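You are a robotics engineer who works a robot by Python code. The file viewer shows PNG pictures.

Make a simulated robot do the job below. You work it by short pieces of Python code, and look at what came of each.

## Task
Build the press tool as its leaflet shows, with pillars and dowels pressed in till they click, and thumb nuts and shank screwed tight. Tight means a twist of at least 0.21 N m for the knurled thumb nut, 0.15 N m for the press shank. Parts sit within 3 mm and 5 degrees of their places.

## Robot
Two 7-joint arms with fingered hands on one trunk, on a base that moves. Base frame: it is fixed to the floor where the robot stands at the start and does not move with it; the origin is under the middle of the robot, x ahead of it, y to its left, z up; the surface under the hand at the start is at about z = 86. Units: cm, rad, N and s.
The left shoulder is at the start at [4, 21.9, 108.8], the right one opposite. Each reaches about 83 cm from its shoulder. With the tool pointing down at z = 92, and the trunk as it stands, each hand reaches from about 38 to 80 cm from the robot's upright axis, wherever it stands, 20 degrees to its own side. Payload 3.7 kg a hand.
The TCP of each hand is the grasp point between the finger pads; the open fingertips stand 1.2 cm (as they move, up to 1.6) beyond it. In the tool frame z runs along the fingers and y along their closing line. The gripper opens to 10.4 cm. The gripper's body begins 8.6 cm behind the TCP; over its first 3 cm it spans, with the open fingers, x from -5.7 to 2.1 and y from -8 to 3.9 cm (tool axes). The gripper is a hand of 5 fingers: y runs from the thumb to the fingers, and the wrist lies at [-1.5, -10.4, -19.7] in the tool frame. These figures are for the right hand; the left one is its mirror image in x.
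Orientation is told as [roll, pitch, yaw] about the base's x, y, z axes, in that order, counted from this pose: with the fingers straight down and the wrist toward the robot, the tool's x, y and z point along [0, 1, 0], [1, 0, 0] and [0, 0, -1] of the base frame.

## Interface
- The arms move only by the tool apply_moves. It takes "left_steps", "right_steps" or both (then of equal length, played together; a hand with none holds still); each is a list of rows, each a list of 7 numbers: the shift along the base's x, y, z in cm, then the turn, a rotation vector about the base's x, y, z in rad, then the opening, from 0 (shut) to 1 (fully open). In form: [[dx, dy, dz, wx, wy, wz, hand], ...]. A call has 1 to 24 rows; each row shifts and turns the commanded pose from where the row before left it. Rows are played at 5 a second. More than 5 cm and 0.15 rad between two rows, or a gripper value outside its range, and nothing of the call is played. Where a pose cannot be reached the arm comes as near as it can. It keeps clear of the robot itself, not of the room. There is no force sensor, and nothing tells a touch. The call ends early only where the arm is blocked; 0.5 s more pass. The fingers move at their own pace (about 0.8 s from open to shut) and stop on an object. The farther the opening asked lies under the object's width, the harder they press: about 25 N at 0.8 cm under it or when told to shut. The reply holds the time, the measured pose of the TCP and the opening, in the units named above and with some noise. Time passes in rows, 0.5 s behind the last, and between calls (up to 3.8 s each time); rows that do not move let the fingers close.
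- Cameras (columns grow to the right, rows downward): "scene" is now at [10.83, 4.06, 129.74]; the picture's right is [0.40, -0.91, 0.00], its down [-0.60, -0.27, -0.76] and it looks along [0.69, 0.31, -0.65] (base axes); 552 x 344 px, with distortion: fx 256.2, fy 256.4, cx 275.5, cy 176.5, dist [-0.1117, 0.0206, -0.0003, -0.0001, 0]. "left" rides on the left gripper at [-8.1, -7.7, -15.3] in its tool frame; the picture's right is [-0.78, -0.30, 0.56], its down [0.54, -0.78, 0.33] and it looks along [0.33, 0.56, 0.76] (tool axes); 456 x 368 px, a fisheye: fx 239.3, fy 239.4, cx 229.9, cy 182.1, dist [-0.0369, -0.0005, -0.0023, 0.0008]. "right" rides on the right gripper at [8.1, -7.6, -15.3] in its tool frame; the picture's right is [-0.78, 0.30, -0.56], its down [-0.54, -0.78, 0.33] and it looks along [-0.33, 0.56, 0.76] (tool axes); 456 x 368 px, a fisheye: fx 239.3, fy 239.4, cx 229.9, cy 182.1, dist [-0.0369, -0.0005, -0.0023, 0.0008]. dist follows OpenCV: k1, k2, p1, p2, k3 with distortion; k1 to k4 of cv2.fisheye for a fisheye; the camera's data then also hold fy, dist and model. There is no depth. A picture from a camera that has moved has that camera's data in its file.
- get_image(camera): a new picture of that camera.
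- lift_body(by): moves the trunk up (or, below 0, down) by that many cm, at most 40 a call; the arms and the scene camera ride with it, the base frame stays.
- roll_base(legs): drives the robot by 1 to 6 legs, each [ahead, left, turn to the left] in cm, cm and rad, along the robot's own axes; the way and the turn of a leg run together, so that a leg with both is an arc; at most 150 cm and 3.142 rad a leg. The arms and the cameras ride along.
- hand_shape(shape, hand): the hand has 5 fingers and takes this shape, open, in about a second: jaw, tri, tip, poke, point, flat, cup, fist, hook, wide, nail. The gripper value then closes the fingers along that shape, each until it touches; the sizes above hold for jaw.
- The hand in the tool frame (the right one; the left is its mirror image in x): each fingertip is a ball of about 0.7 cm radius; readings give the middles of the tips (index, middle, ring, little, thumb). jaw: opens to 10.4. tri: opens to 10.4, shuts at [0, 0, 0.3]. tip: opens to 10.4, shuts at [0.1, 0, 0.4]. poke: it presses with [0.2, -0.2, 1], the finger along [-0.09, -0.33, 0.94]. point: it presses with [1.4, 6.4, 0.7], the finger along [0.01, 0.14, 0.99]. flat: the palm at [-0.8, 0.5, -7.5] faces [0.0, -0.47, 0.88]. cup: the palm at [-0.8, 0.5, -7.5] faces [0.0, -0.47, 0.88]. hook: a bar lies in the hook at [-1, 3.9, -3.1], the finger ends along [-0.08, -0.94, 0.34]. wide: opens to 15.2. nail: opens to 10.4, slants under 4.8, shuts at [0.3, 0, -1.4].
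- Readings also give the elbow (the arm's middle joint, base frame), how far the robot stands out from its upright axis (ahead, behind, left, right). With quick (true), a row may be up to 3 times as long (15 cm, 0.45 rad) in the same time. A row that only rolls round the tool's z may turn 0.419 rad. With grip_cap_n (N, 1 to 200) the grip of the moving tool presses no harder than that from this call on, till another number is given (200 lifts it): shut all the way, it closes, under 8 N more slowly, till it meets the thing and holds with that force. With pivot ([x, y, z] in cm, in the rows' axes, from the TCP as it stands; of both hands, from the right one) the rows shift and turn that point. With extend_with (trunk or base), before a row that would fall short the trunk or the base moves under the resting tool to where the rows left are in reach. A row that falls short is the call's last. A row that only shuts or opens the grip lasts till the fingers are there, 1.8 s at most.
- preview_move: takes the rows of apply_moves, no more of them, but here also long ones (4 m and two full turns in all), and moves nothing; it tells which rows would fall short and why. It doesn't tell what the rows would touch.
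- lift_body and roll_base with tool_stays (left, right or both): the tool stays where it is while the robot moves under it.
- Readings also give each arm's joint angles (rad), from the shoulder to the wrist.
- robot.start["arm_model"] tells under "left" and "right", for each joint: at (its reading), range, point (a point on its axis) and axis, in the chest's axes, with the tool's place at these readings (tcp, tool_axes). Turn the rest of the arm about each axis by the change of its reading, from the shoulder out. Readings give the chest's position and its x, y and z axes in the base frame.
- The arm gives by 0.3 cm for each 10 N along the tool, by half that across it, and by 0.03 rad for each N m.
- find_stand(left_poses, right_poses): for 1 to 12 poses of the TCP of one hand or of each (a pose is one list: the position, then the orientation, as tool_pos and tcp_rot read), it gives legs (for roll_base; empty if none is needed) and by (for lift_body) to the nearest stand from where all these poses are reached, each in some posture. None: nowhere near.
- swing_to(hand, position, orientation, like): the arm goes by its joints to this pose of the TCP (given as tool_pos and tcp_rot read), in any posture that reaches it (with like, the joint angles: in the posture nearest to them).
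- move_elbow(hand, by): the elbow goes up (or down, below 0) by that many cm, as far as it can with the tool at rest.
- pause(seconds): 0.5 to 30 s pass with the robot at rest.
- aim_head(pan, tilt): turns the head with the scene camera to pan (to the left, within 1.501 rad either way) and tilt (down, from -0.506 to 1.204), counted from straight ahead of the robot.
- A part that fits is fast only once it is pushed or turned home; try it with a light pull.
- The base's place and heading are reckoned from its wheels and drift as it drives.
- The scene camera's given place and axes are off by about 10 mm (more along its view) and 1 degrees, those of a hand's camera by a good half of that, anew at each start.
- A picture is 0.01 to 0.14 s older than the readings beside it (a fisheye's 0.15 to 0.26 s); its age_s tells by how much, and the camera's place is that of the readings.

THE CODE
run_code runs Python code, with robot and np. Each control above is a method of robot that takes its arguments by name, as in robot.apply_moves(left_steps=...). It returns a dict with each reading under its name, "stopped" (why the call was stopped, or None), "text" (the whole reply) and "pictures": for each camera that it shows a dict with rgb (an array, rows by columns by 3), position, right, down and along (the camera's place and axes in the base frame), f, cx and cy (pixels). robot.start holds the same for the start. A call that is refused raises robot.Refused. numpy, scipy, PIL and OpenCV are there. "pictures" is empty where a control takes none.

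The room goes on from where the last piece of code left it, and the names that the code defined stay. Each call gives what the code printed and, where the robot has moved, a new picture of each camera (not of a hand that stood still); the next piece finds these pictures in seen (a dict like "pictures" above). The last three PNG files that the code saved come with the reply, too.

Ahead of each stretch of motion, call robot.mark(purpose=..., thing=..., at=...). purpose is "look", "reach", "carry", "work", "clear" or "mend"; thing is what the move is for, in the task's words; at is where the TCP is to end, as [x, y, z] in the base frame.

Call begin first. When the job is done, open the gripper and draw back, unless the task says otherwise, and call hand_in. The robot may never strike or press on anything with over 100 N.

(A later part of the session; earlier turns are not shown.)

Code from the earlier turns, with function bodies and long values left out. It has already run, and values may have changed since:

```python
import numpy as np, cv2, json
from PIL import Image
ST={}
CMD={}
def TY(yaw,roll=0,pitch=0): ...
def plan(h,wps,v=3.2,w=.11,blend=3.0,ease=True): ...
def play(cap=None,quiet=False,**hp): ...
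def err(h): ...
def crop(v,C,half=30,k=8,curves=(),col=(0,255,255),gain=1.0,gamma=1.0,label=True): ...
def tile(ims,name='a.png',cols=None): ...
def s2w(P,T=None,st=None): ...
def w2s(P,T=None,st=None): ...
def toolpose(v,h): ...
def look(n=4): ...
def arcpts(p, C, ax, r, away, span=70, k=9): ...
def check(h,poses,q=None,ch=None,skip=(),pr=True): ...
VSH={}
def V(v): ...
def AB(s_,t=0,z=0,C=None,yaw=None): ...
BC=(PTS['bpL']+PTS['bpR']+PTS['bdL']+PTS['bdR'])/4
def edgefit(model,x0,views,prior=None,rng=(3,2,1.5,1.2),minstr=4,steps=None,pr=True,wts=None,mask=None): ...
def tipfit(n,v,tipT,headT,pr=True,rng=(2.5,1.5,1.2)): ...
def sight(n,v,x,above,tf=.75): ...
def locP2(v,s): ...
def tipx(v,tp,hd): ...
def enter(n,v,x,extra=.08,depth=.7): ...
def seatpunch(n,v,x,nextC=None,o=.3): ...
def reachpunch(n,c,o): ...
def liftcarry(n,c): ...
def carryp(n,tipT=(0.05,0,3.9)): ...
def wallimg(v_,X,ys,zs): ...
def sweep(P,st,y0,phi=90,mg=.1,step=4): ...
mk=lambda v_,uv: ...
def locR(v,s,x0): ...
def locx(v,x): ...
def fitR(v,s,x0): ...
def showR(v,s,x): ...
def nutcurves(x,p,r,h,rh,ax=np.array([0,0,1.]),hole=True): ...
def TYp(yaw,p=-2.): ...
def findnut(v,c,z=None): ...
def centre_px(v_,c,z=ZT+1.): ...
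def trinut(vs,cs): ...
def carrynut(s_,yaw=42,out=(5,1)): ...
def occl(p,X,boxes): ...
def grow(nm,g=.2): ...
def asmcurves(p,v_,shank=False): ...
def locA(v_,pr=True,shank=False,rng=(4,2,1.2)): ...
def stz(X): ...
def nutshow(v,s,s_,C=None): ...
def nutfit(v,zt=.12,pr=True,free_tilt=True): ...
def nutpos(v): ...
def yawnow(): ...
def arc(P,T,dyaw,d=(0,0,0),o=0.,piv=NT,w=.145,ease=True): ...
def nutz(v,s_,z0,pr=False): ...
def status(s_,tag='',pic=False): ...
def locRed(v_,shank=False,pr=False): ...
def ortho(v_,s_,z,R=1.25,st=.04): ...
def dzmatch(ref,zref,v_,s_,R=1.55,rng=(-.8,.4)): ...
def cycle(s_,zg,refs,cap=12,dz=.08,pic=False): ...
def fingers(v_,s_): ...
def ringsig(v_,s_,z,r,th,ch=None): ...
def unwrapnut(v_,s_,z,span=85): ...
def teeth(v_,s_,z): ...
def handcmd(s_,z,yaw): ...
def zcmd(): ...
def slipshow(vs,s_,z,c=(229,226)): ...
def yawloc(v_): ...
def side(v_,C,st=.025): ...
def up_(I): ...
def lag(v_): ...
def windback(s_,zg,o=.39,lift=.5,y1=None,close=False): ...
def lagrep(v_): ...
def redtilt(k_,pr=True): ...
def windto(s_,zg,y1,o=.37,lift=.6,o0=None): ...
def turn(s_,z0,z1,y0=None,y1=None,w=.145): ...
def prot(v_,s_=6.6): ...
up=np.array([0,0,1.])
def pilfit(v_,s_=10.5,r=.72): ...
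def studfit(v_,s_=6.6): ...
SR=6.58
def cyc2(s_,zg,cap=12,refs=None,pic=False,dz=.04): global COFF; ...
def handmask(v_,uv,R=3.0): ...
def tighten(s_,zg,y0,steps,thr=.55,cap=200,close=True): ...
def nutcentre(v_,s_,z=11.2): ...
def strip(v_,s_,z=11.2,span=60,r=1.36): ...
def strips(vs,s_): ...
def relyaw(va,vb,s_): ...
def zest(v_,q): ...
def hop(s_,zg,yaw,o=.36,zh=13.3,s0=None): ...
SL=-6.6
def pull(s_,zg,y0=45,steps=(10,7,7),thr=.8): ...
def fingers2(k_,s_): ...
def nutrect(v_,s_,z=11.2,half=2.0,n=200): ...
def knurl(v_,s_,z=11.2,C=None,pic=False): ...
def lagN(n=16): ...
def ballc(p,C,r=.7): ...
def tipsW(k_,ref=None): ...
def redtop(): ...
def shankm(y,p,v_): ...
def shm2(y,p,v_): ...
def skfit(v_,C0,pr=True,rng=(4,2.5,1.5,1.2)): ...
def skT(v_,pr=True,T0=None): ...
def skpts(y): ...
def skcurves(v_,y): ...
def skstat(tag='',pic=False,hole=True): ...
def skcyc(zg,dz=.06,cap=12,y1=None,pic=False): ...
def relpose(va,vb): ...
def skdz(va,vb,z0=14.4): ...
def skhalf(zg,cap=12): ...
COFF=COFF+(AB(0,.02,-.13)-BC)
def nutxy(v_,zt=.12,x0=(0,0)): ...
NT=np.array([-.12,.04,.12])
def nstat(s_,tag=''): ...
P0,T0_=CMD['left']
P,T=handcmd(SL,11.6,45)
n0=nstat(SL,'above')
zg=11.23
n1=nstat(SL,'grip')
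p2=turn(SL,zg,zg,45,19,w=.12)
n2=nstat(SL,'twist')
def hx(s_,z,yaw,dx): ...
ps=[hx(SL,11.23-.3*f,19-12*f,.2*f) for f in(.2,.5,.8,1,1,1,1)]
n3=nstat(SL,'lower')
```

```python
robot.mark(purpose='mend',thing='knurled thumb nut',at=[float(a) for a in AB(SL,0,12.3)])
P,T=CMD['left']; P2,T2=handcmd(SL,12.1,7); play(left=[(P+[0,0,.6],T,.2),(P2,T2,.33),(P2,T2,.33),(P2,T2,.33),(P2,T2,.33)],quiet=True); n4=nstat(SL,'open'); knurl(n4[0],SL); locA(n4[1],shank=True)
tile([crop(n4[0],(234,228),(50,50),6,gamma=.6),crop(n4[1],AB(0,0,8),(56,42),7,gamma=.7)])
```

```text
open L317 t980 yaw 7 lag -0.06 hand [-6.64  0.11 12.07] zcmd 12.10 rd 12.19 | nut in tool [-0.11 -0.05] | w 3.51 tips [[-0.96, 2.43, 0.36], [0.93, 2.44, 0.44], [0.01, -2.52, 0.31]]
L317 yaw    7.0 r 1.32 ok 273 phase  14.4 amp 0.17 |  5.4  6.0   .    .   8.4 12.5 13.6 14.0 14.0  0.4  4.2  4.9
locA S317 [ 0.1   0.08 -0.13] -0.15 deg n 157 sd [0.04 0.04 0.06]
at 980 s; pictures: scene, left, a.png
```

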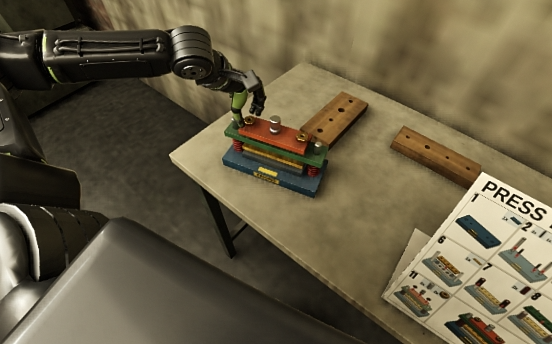

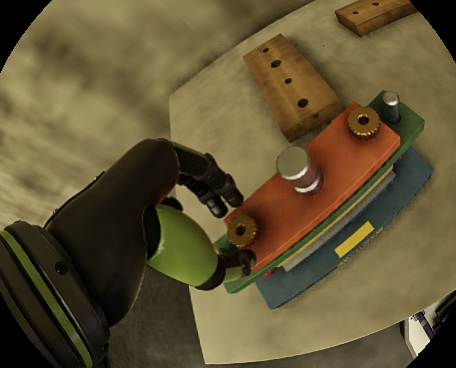

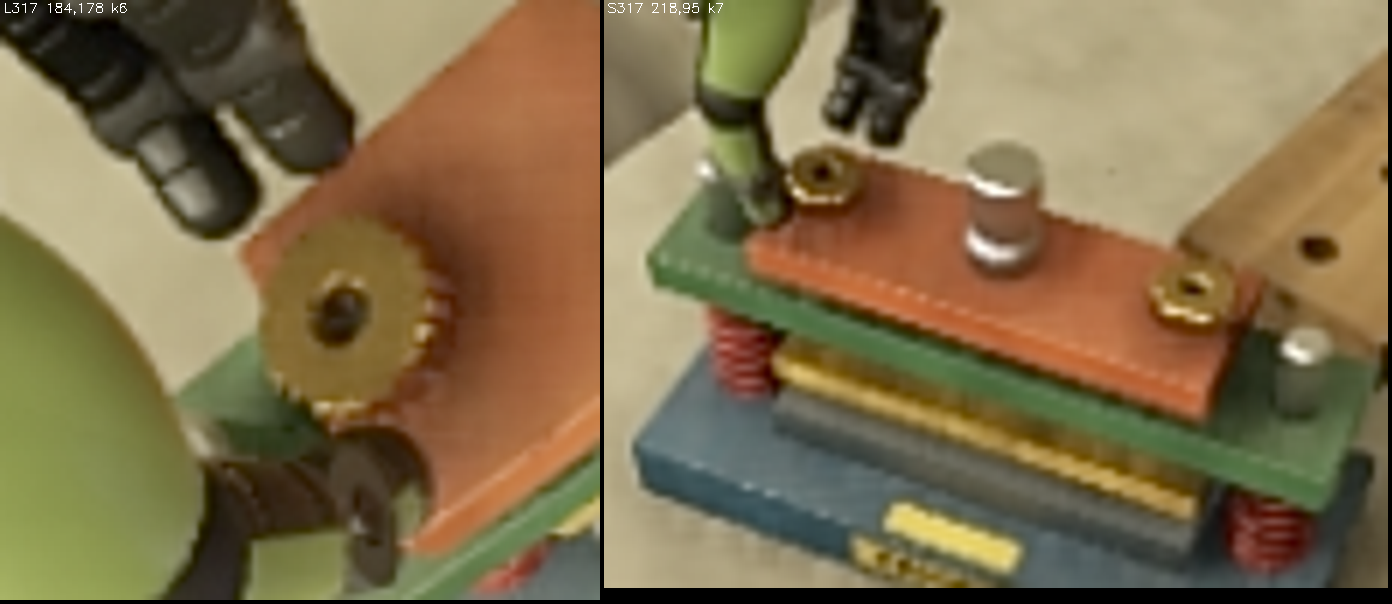

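```python
NT=np.array([.12,.05,.12]); COFF=COFF+(AB(.02,-.05,.04)-BC)
robot.mark(purpose='reach',thing='knurled thumb nut',at=[float(a) for a in AB(SL,0,11.1)])
ps=[handcmd(SL,z,yw)+(.3,) for z,yw in zip((12.1,12.,11.85,11.65,11.45,11.3,11.25,11.25,11.25),(11,18,26,34,41,45,45,45,45))]; play(left=ps,quiet=True); m0=nstat(SL,'11.25')
def relT(a_,b_):
    y,g=relpose(a_,b_); T_=toolpose(a_,'left')[1]; return 'rot %s shift(tool) %s'%(np.degrees(-T_.T@y[:3]).round(2),(-T_.T@y[3:]).round(2))
play(left=[handcmd(SL,z,45)+(.3,) for z in(11.1,11.,11.,11.)],quiet=True); m1=nstat(SL,'11.0'); print(relT(m0[0],m1[0]))
tile([crop(n_[0],(234,228),(34,36),7,gamma=.6) for n_ in(m0,m1)])
```

```text
11.25 L318 t982 yaw 45 lag 0.09 hand [-6.57 -0.02 11.24] zcmd 11.25 rd 11.41 | nut in tool [0.18 0.09] | w 3.18 tips [[-0.85, 2.25, 0.42], [0.89, 2.27, 0.39], [0.03, -2.26, 0.32]]
11.0 L319 t983 yaw 45 lag 0.07 hand [-6.48 -0.   11.16] zcmd 11.00 rd 11.33 | nut in tool [0.3  0.13] | w 3.19 tips [[-0.85, 2.25, 0.42], [0.89, 2.27, 0.39], [0.03, -2.26, 0.32]]
rot [ 0.05 -0.01  0.11] shift(tool) [-0.09 -0.04  0.13]
at 983 s; pictures: scene, left, a.png
```

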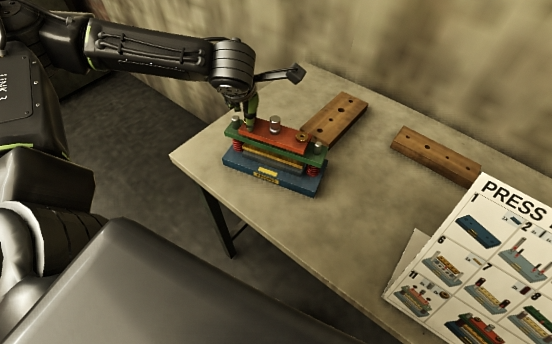

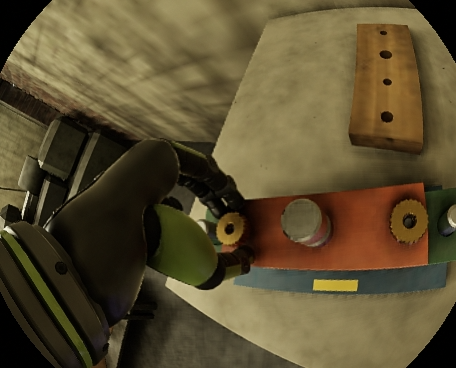

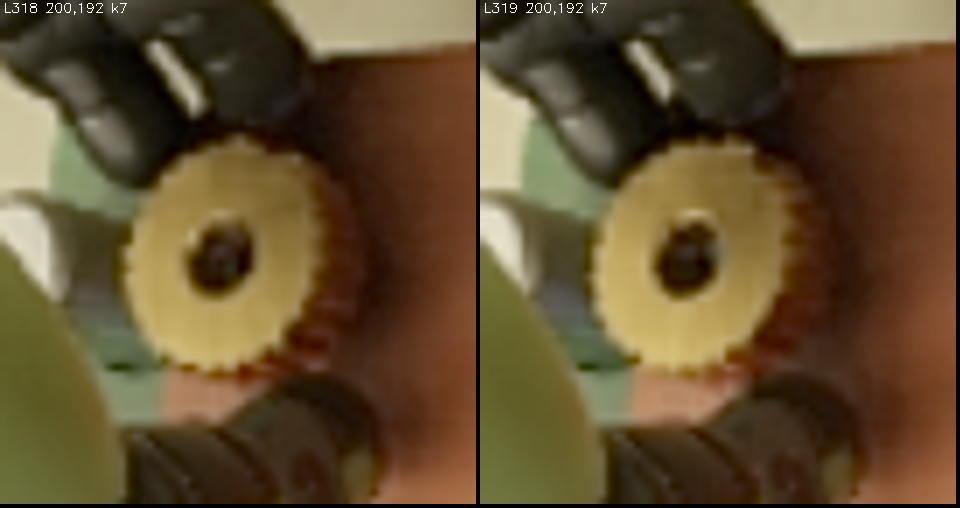

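```python
COFF=COFF+(AB(-.06,.06,0)-BC)
play(left=[handcmd(SL,z,45)+(.3,) for z in(10.88,10.8,10.8,10.8)],quiet=True); m2=nstat(SL,'10.8'); print(relT(m1[0],m2[0]))
def dimg(a_,b_):
    A,B=[np.asarray(V(v_)['rgb'],float) for v_ in(a_,b_)]; return np.array(Image.fromarray(np.clip(128+(B-A)*3,0,255).astype(np.uint8)[150:300,160:280]).resize((480,600),Image.BICUBIC))
tile([dimg(m0[0],m1[0]),dimg(m1[0],m2[0]),crop(m2[0],(220,225),(60,75),4,gamma=.6)])
```

```text
10.8 L320 t984 yaw 45 lag 0.05 hand [-6.54  0.08 11.15] zcmd 10.80 rd 11.31 | nut in tool [ 0.25 -0.  ] | w 3.18 tips [[-0.85, 2.25, 0.42], [0.89, 2.27, 0.39], [-0.15, -2.41, 0.35]]
rot [ 0.13 -0.21 -0.03] shift(tool) [ 0.03  0.12 -0.04]
at 984 s; pictures: scene, a.png
```

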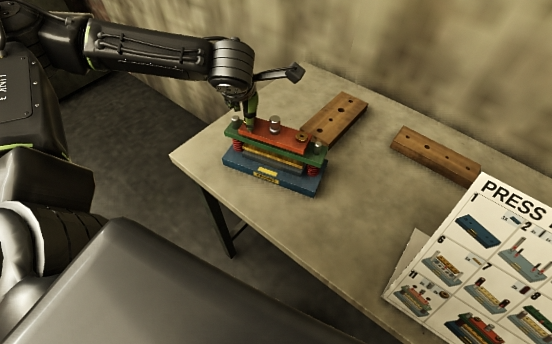

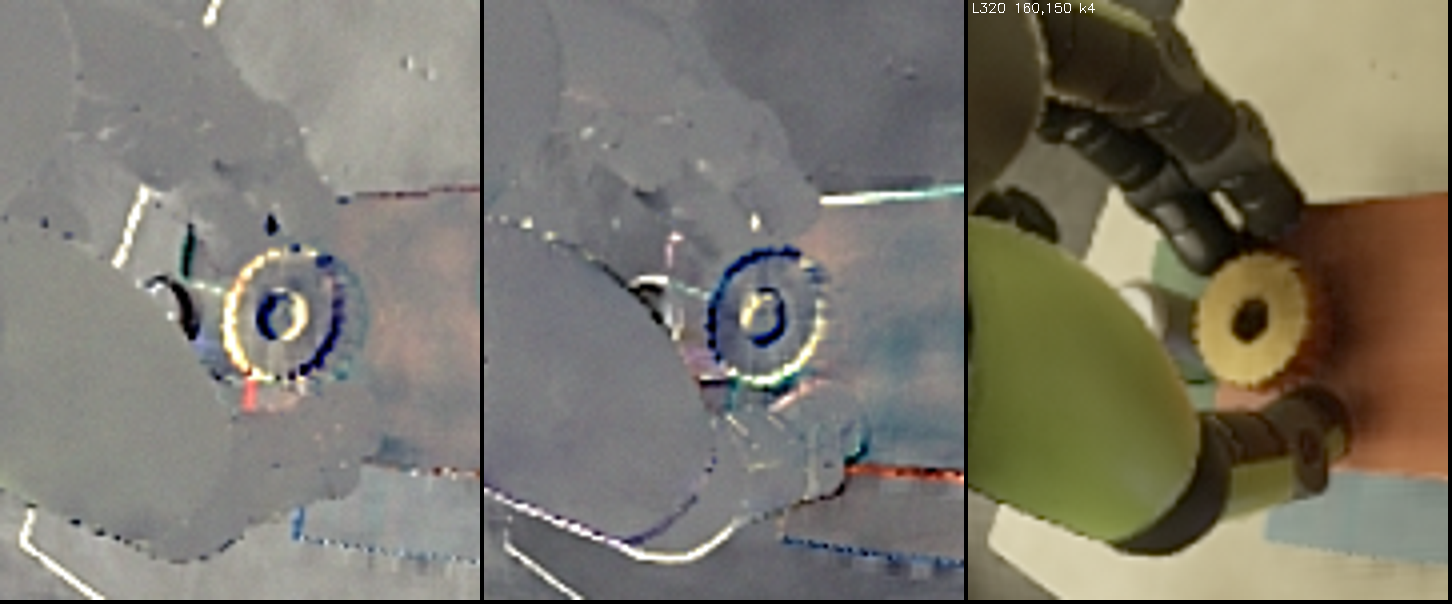

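```python
robot.mark(purpose='work',thing='knurled thumb nut',at=[float(a) for a in AB(SL,0,11.25)])
PIT=2.; zg=11.2; COFF=COFF+(AB(-.04,-.04,0)-BC)
play(left=[handcmd(SL,zg,45)+(.3,)]*2+[handcmd(SL,zg,45)+(0.,)],cap=6,quiet=True); m3=nstat(SL,'touch')
play(left=[handcmd(SL,zg-.06,45)+(0.,)]*8,cap=200,quiet=True); zg-=.06; m4=nstat(SL,'grip'); print(relT(m3[0],m4[0]))
p2=turn(SL,zg,zg,45,23,w=.12); play(left=p2+p2[-1:]*2,quiet=True); m5=nstat(SL,'twist'); knurl(m5[0],SL)
tile([crop(n_[0],(234,228),(34,36),7,gamma=.6) for n_ in(m3,m4,m5)])
```

```text
touch L321 t985 yaw 45 lag 0.09 hand [-6.72  0.09 11.23] zcmd 11.20 rd 11.42 | nut in tool [ 0.1  -0.08] | w 2.26 tips [[-0.79, 1.73, 0.35], [0.88, 1.7, 0.38], [0.01, -1.91, 0.26]]
grip L322 t987 yaw 45 lag 0.10 hand [-6.66 -0.04 11.14] zcmd 11.14 rd 11.40 | nut in tool [0.12 0.05] | w 1.89 tips [[-0.87, 1.52, 0.34], [0.86, 1.58, 0.28], [0.0, -1.76, 0.31]]
rot [ 0.04  0.05 -0.01] shift(tool) [-0.01 -0.11  0.13]
twist L323 t989 yaw 23 lag 0.50 hand [-6.85 -0.04 11.17] zcmd 11.14 rd 11.42 | nut in tool [-0.08  0.08] | w 1.89 tips [[-0.82, 1.78, 0.37], [1.01, 1.4, 0.27], [-0.63, -1.68, 0.37]]
L323 yaw   23.5 r 1.30 ok 277 phase  14.9 amp 0.43 | 14.5 12.9 13.6  0.3  1.5  1.4   .    .   0.7  0.4 14.5 14.3
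at 989 s; pictures: scene, left, a.png
```

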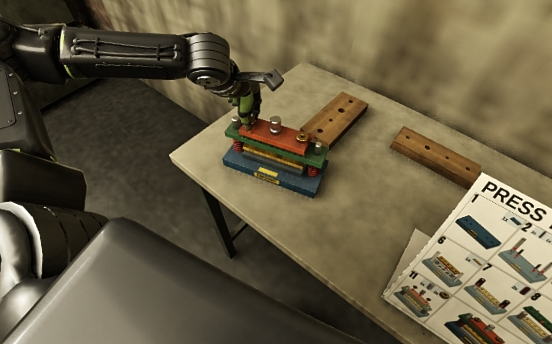

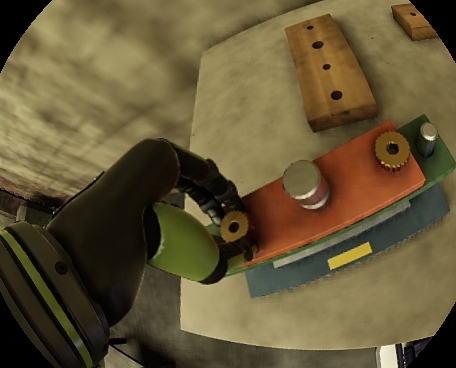

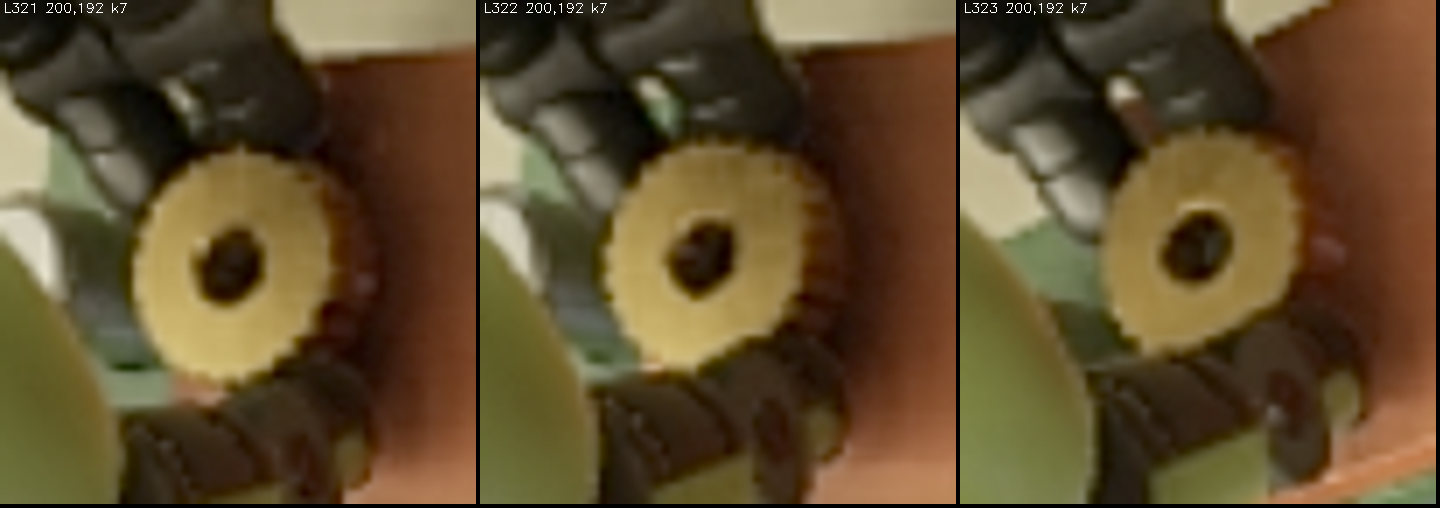

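```python
p2=turn(SL,zg,zg,23,18,w=.08); play(left=p2+p2[-1:]*2,quiet=True); m6=nstat(SL,'twist'); lagN(1); knurl(m6[0],SL)
tile([crop(n_[0],(234,228),(34,36),7,gamma=.6) for n_ in(m5,m6)])
```

```text
twist L324 t990 yaw 18 lag 0.27 hand [-6.35  0.01 11.24] zcmd 11.14 rd 11.43 | nut in tool [0.46 0.08] | w 1.80 tips [[-0.69, 1.34, 0.31], [0.84, 1.79, 0.4], [-0.07, -1.73, 0.29]]
   t990.3 yaw 18 lag 0.35 (tilt 0.01 -0.22) shift tool [-0.17  0.14 -0.68] w 1.80 tips [[-0.69, 1.34, 0.31], [0.84, 1.79, 0.4], [-0.07, -1.73, 0.29]]
L324 yaw   18.3 r 1.22 ok 218 phase  12.8 amp 0.03 |  1.6  1.6  2.1   .    .    .    .   0.5  7.5  8.7 11.0 13.1
at 990 s; pictures: scene, left, a.png
```

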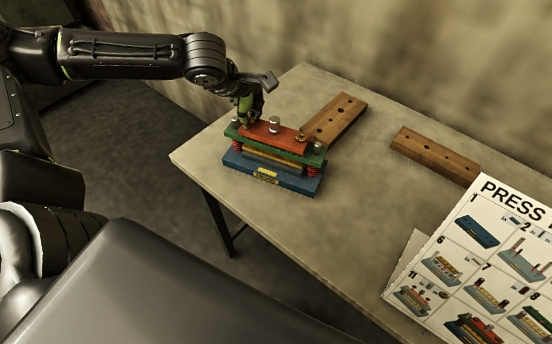

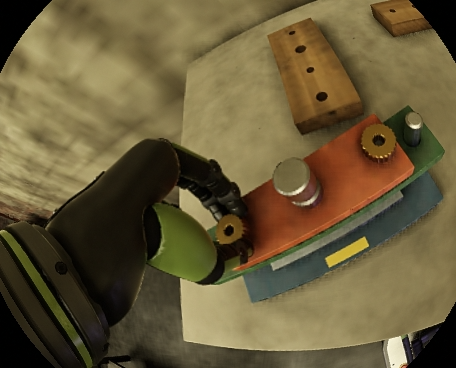

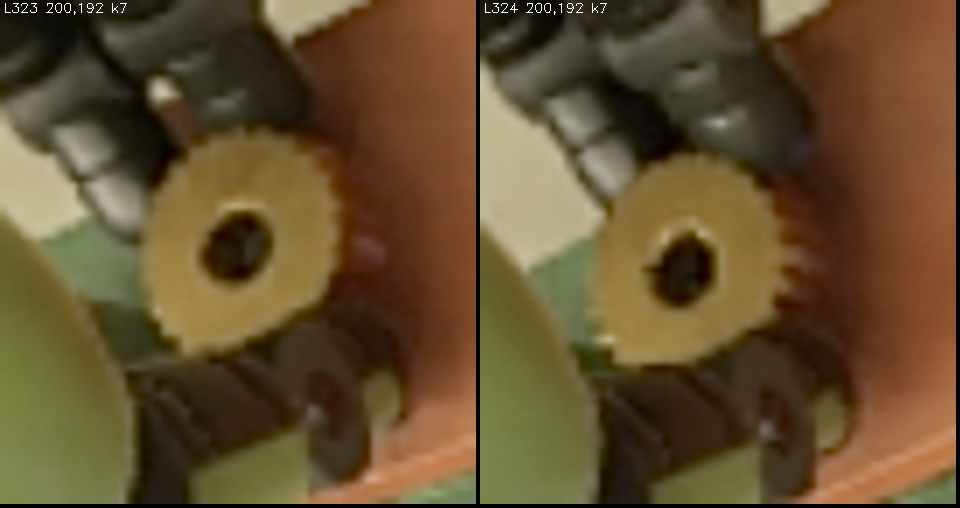

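```python
P,T=CMD['left']; play(left=[(P,T,.31)]*4,quiet=True); m7=nstat(SL,'open'); print(relT(m6[0],m7[0])); knurl(m7[0],SL)
robot.mark(purpose='reach',thing='knurled thumb nut',at=[float(a) for a in AB(SR,0,11.25)])
P0,T0_=CMD['left']; P,T=handcmd(SR,11.55,45); h=5.3
ps=plan('left',[(P0+[0,0,h],T0_,.34),(np.r_[P[:2],P0[2]+h],T,.34),(P,T,.32)],v=2.4,w=.13,blend=[2.5,2.5]); ps+=ps[-1:]*2
check('left',ps); X=np.array([stz(s2w(p_[0])-COFF) for p_ in ps]); print(X.round(1).tolist())
```

```text
open L325 t992 yaw 18 lag -0.04 hand [-6.65 -0.04 11.27] zcmd 11.14 rd 11.45 | nut in tool [0.16 0.12] | w 3.48 tips [[-0.85, 2.54, 0.36], [0.95, 2.52, 0.44], [0.04, -2.39, 0.33]]
rot [ 0.06 -0.04  0.39] shift(tool) [ 0.35 -0.13 -0.1 ]
L325 yaw   17.9 r 1.34 ok 320 phase  14.3 amp 0.18 | 12.3 10.9   .   2.1  3.6  4.6  2.6 14.7 14.2 12.7 13.3 12.9
left 13 rows; clear: leaf 16.8(cam,12), pilR 5.3(hand,11), pilL 4.3(hand,0), studL 4.1(hand,0), studR 3.7(hand,11), shank2 1.2(hand,11) | margin 0.37 j4 | end q [ 1.92  0.6  -2.03  2.05  1.15 -1.46  2.03] phi 112 elb [ 25.  45. 129.] miss 0.0
[[-6.5, -0.0, 12.0], [-6.5, -0.0, 14.0], [-5.6, -0.0, 16.1], [-3.2, -0.0, 16.6], [-0.7, -0.0, 16.6], [1.7, -0.0, 16.6], [4.2, 0.0, 16.6], [6.4, 0.0, 15.6], [6.7, 0.0, 13.4], [6.7, 0.0, 12.1], [6.7, 0.0, 11.7], [6.7, 0.0, 11.7], [6.7, 0.0, 11.7]]
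at 992 s; pictures: scene, left
```

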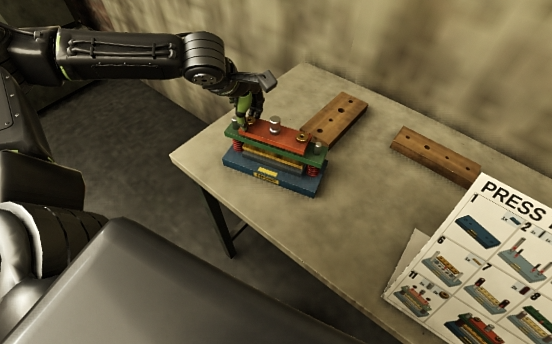

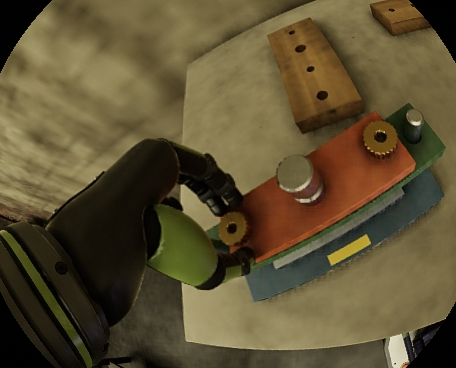

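```python
play(left=ps,quiet=True); r0=nstat(SR,'above'); knurl(r0[0],SR)
tile([crop(r0[0],(234,228),(44,44),6,gamma=.6),crop(r0[1],AB(SR-2,0,12),(30,26),10,gamma=.7)])
```

```text
above L326 t995 yaw 45 lag -0.34 hand [ 6.87 -0.03 11.77] zcmd 11.55 rd 11.66 | nut in tool [0.14 0.06] | w 3.43 tips [[-0.89, 2.22, 0.35], [0.89, 2.4, 0.36], [-0.04, -2.53, 0.27]]
L326 yaw   44.6 r 1.30 ok 360 phase   7.5 amp 0.34 |  8.0  8.2  9.3  7.8  8.7  7.3  6.7  6.3  6.8  6.7  6.6  7.9
at 995 s; pictures: scene, left, a.png
```

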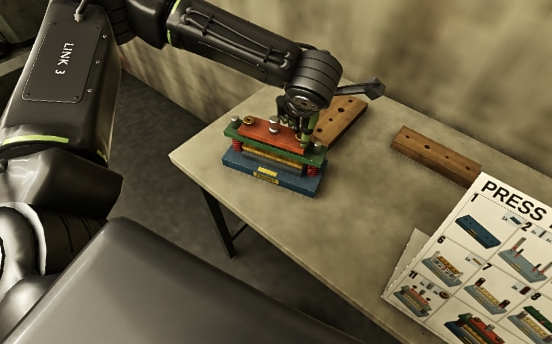

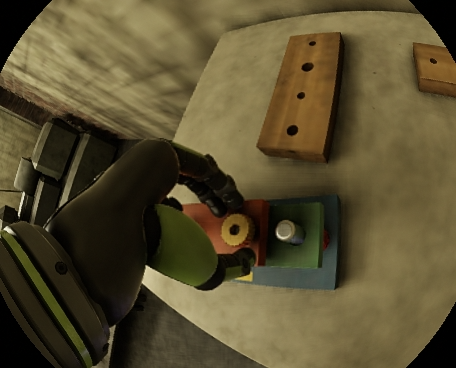

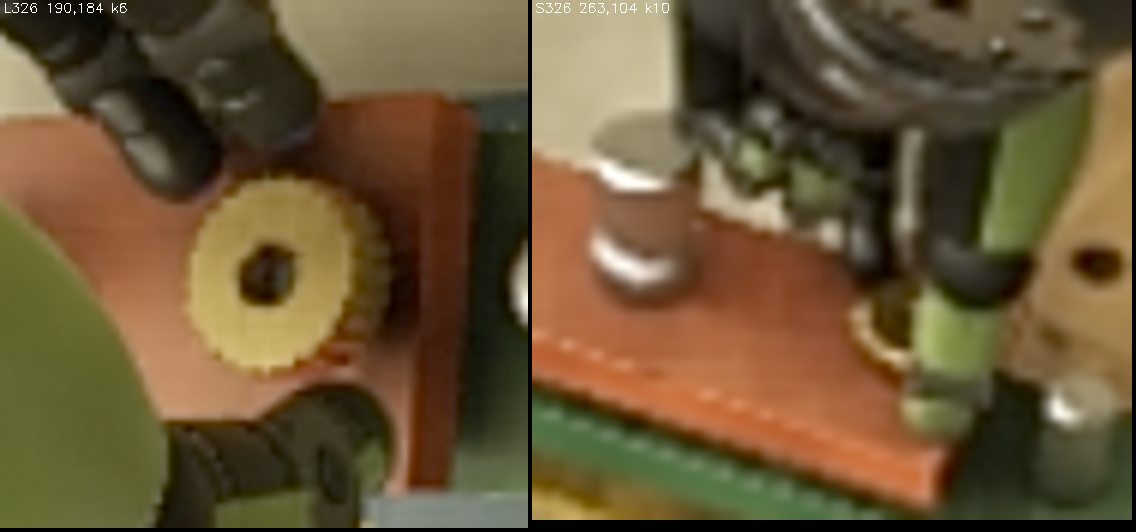

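```python
robot.mark(purpose='work',thing='knurled thumb nut',at=[float(a) for a in AB(SR,0,11.25)])
zg=11.24
play(left=[handcmd(SR,z,45)+(o,) for z,o in((11.4,.29),(zg,.29),(zg,.29),(zg,0.))],cap=6,quiet=True); r1=nstat(SR,'touch'); print(relpose(r0[0],r1[0])[0][3:].round(2))
def nutsize(v_):
    P,T=toolpose(v_,'left'); sv=VSH.pop(v_,None); xy=nutxy(v_)
    def m(y,p,vv):
        C=P+T@y; d=(p['position']-C)*[1,1,0]; d/=np.linalg.norm(d); return [arcpts(p,C,up,1.33,-d,100,41),arcpts(p,C,up,1.31,d,50,21)]
    y=edgefit(m,np.r_[xy,.12],[v_],prior=[.5,.5,.6],rng=(2,1.5,1.2),pr=False)
    if sv is not None: VSH[v_]=sv
    return xy.round(2),y.round(2)
for v_ in (m3[0],m4[0],r1[0]): print(v_,nutsize(v_))
tile([crop(n_[0],(234,228),(34,36),7,gamma=.6) for n_ in(m3,r1)])
```

```text
touch L327 t997 yaw 45 lag -0.34 hand [ 6.91 -0.01 11.42] zcmd 11.24 rd 11.53 | nut in tool [0.21 0.07] | w 1.96 tips [[-0.88, 1.6, 0.42], [0.84, 1.81, 0.42], [-0.05, -1.94, 0.36]]
[-0.08  0.1   0.27]
L321 (array([ 0.08, -0.1 ]), array([0.25, 0.09, 0.47]))
L322 (array([0.13, 0.05]), array([0.26, 0.19, 0.37]))
L327 (array([ 0.11, -0.04]), array([0.38, 0.24, 0.63]))
at 997 s; pictures: scene, left, a.png
```

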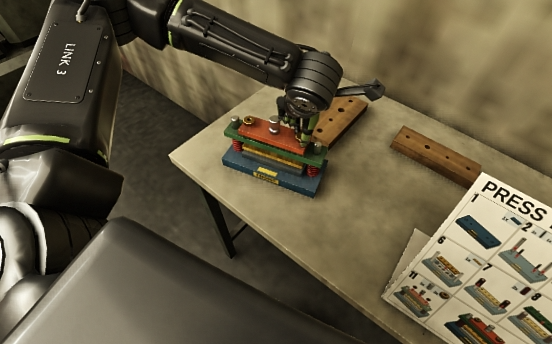

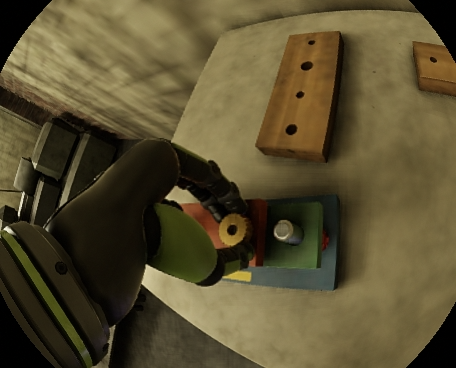

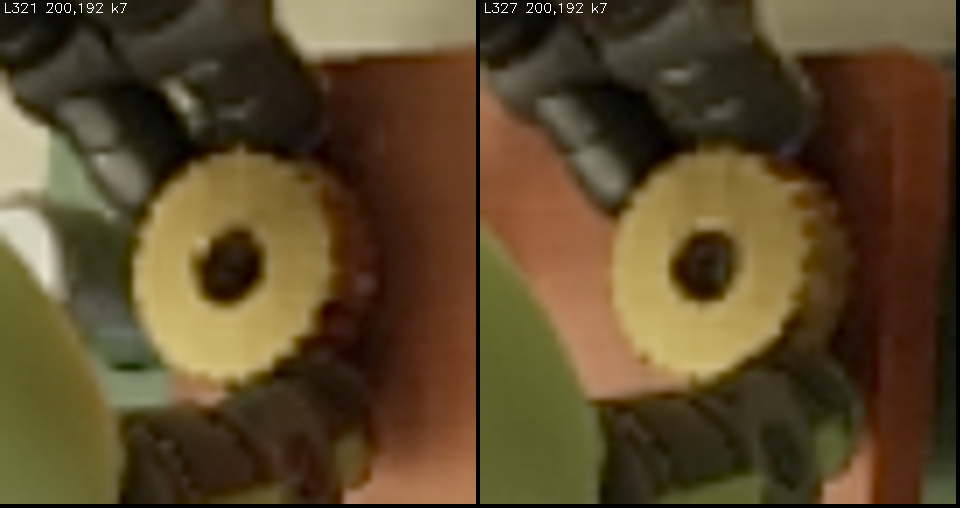

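```python
zg=11.04
play(left=[handcmd(SR,z,45)+(0.,) for z in(11.1,zg)],cap=6,quiet=True)
play(left=[handcmd(SR,zg,45)+(0.,)]*7,cap=200,quiet=True); r2=nstat(SR,'grip'); print(relT(r1[0],r2[0])); knurl(r2[0],SR)
p2=turn(SR,zg,zg,45,25,w=.12); play(left=p2+p2[-1:]*2,quiet=True); r3=nstat(SR,'twist'); knurl(r3[0],SR)
tile([crop(n_[0],(234,228),(34,36),7,gamma=.6) for n_ in(r2,r3)])
```

```text
grip L328 t999 yaw 45 lag -0.31 hand [ 6.54 -0.05 11.33] zcmd 11.04 rd 11.32 | nut in tool [0.19 0.06] | w 1.71 tips [[-0.99, 1.53, 0.34], [0.97, 1.54, 0.22], [-0.11, -1.88, 0.31]]
rot [-0.   -0.1   0.05] shift(tool) [ 0.02 -0.05  0.06]
L328 yaw   44.7 r 1.31 ok 284 phase   7.6 amp 0.36 |  6.9  7.6  7.0  8.0  7.5  7.6  8.5   .    .   8.5  8.1  6.3
twist L329 t1000 yaw 25 lag 0.27 hand [ 6.92  0.07 11.39] zcmd 11.04 rd 11.45 | nut in tool [0.32 0.04] | w 1.71 tips [[-0.96, 1.39, 0.4], [0.97, 1.54, 0.22], [-0.39, -1.64, 0.33]]
L329 yaw   25.2 r 1.30 ok 249 phase   8.0 amp 0.22 |  6.5  7.6  9.3 10.1 10.2 12.5   .    .   6.4  7.9  6.7  2.8
at 1001 s; pictures: scene, left, a.png
```

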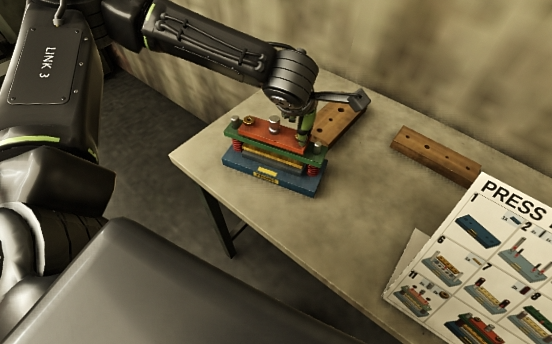

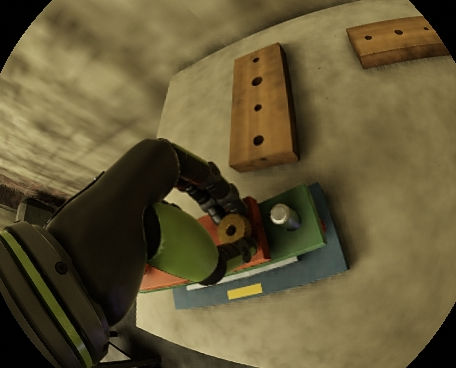

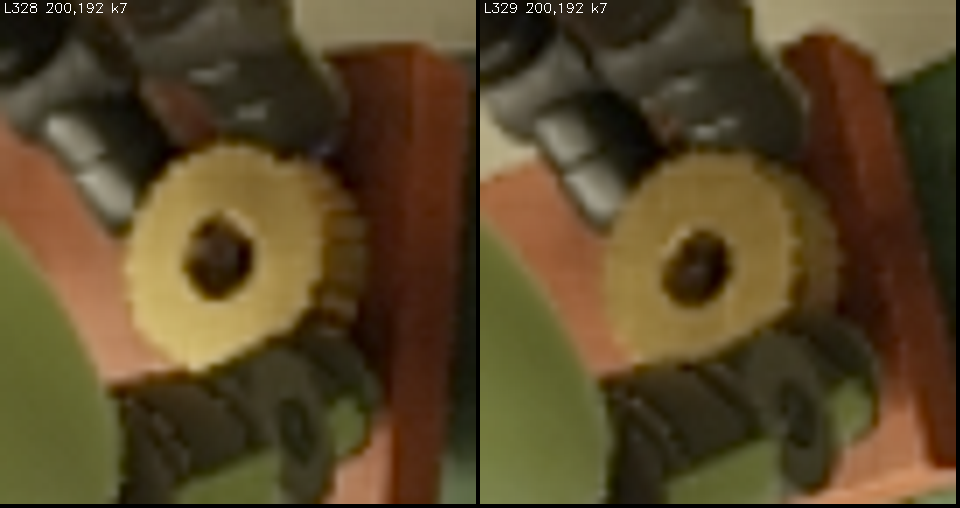

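```python
p2=turn(SR,zg,zg,25,21,w=.08); play(left=p2+p2[-1:]*2,quiet=True); r4=nstat(SR,'twist'); knurl(r4[0],SR)
tile([crop(n_[0],(234,228),(34,36),7,gamma=.6) for n_ in(r3,r4)])
```

```text
twist L330 t1002 yaw 21 lag 0.43 hand [ 6.95  0.07 11.38] zcmd 11.04 rd 11.42 | nut in tool [0.38 0.05] | w 1.67 tips [[-0.96, 1.39, 0.4], [0.97, 1.54, 0.22], [-0.39, -1.64, 0.33]]
L330 yaw   21.5 r 1.30 ok 246 phase   7.1 amp 0.31 |  5.7  6.4  8.5 10.2 10.9   .    .    .   4.4  5.1  5.6  6.5
at 1002 s; pictures: scene, left, a.png
```

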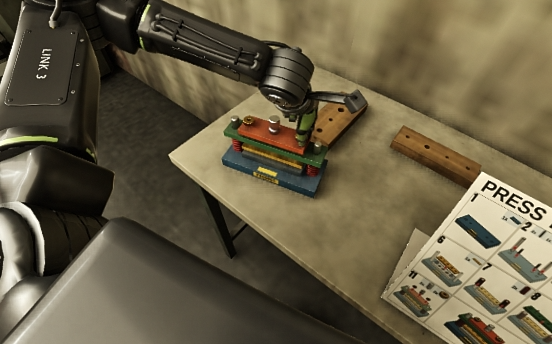

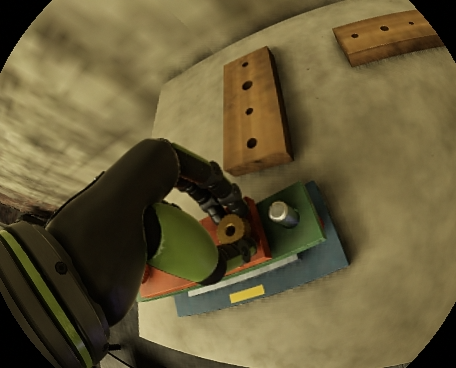

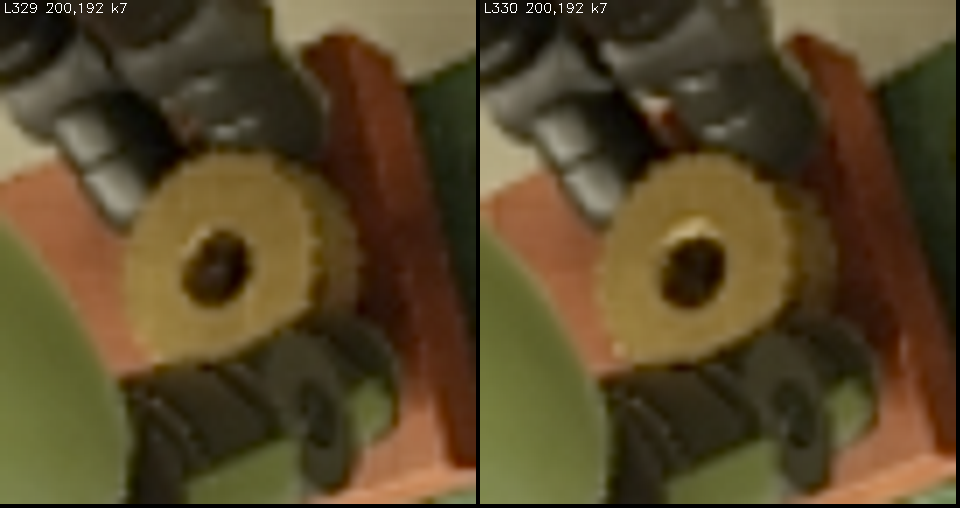

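```python
p2=turn(SR,zg,zg,21,17,w=.08); play(left=p2+p2[-1:]*3,quiet=True); r5=nstat(SR,'twist'); knurl(r5[0],SR)
P,T=CMD['left']; play(left=[(P,T,.31)]*4,quiet=True); r6=nstat(SR,'open'); print(relT(r5[0],r6[0])); print(relyaw(r5[0],r6[0],SR)); knurl(r6[0],SR)
tile([crop(n_[0],(234,228),(34,36),7,gamma=.6) for n_ in(r5,r6)])
```

```text
twist L331 t1003 yaw 17 lag 0.47 hand [ 6.86  0.05 11.33] zcmd 11.04 rd 11.43 | nut in tool [0.32 0.04] | w 1.66 tips [[-0.78, 1.42, 0.37], [1.09, 1.57, 0.44], [0.37, -1.82, 0.26]]
L331 yaw   17.5 r 1.29 ok 272 phase   6.5 amp 0.21 |  5.8  5.2  7.3   .  10.9 12.4   .    .   4.9  5.5  5.3  7.1
open L332 t1005 yaw 17 lag -0.20 hand [ 6.68  0.01 11.31] zcmd 11.04 rd 11.47 | nut in tool [0.1  0.17] | w 3.39 tips [[-0.89, 2.54, 0.41], [0.86, 2.49, 0.43], [0.03, -2.45, 0.28]]
rot [-0.04  0.11  0.57] shift(tool) [ 0.16  0.   -0.02]
hand turned -0.61 deg (sd 0.02, n 83), moved [-0.13  0.17 -0.  ]
L332 yaw   16.8 r 1.32 ok 237 phase   6.2 amp 0.25 |  8.4  7.3 10.1 10.9   .   5.2   .   5.6  4.2  4.0  8.1  6.1
at 1005 s; pictures: scene, left, a.png
```

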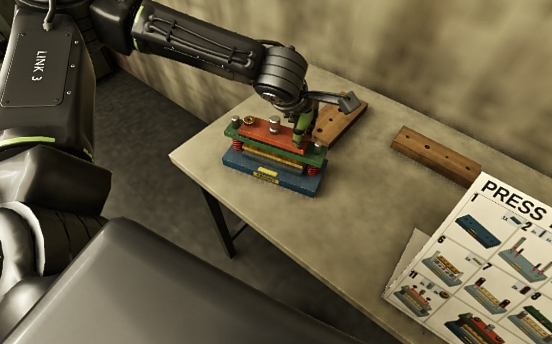

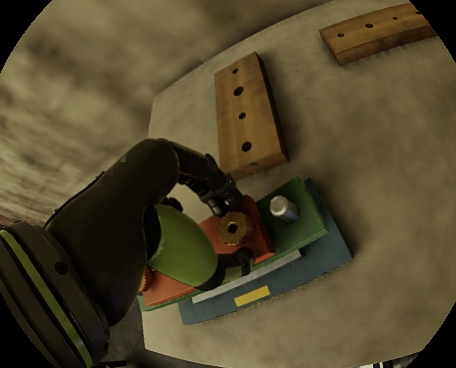

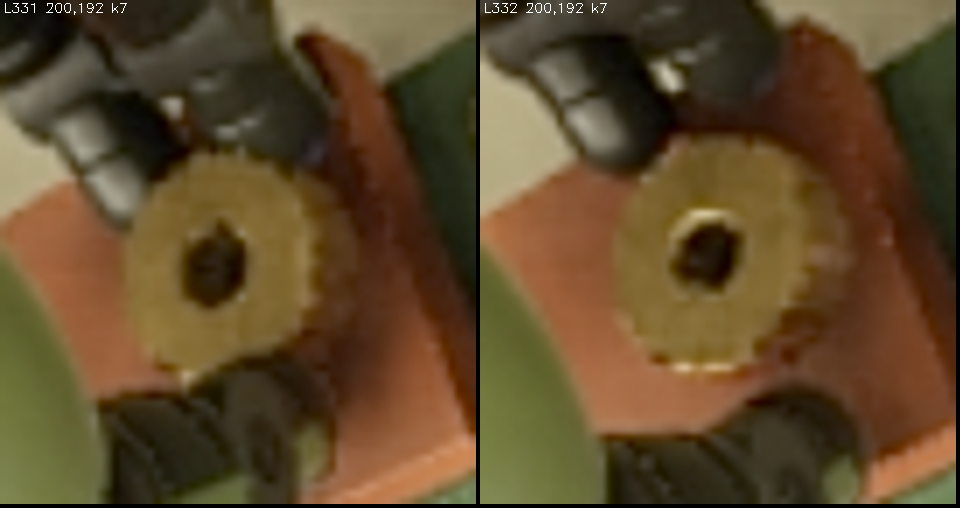

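```python
robot.mark(purpose='clear',thing='press tool',at=[39.,43.,116.])
P0,T0_=CMD['left']; P,T=w2s(np.array([39.,43.,116.]),TY(15))
ps=plan('left',[(P0+[0,0,8],T0_,.4),(P,T,1.)],v=3.4,blend=[4]); ps+=ps[-1:]; check('left',ps); play(left=ps); k=look(8); v='L%d'%k; s='S%d'%k
locA(s,shank=True); locA(v,shank=True)
tile([crop(s,AB(0,0,6),(62,50),8,gamma=.75)],'a.png'); tile([crop(v,AB(0,0,8),(110,80),5,gamma=.7)],'b.png'); tile([crop(s,(276,172),(276,172),2,gamma=.8)],'c.png')
```

```text
left 12 rows; clear: leaf 18.9(cam,0), pilR 5.7(hand,0), studR 4.2(hand,0), shank2 2.4(hand,0) | margin 0.36 j4 | end q [ 2.39  1.35 -1.94  2.08  1.5  -1.39  0.74] phi 83 elb [  2.  53. 127.] miss 0.0
t1008.1 left [38.07, 43.31, 116.74] rpy [-0.11  0.17 15.64] err [-0.03 -0.01  0.74] [-0.16  0.13 -0.29] w 9.69 elb [2.46, 53.62, 126.72] q [2.38, 1.34, -1.91, 2.06, 1.52, -1.4, 0.74] chestz 120.74
locA S333 [ 0.1   0.11 -0.16] -0.09 deg n 159 sd [0.04 0.04 0.06]
locA L333 [ 0.12 -0.06  0.03] -0.22 deg n 162 sd [0.01 0.01 0.04]
at 1009 s; pictures: scene, left, a.png, b.png, c.png
```

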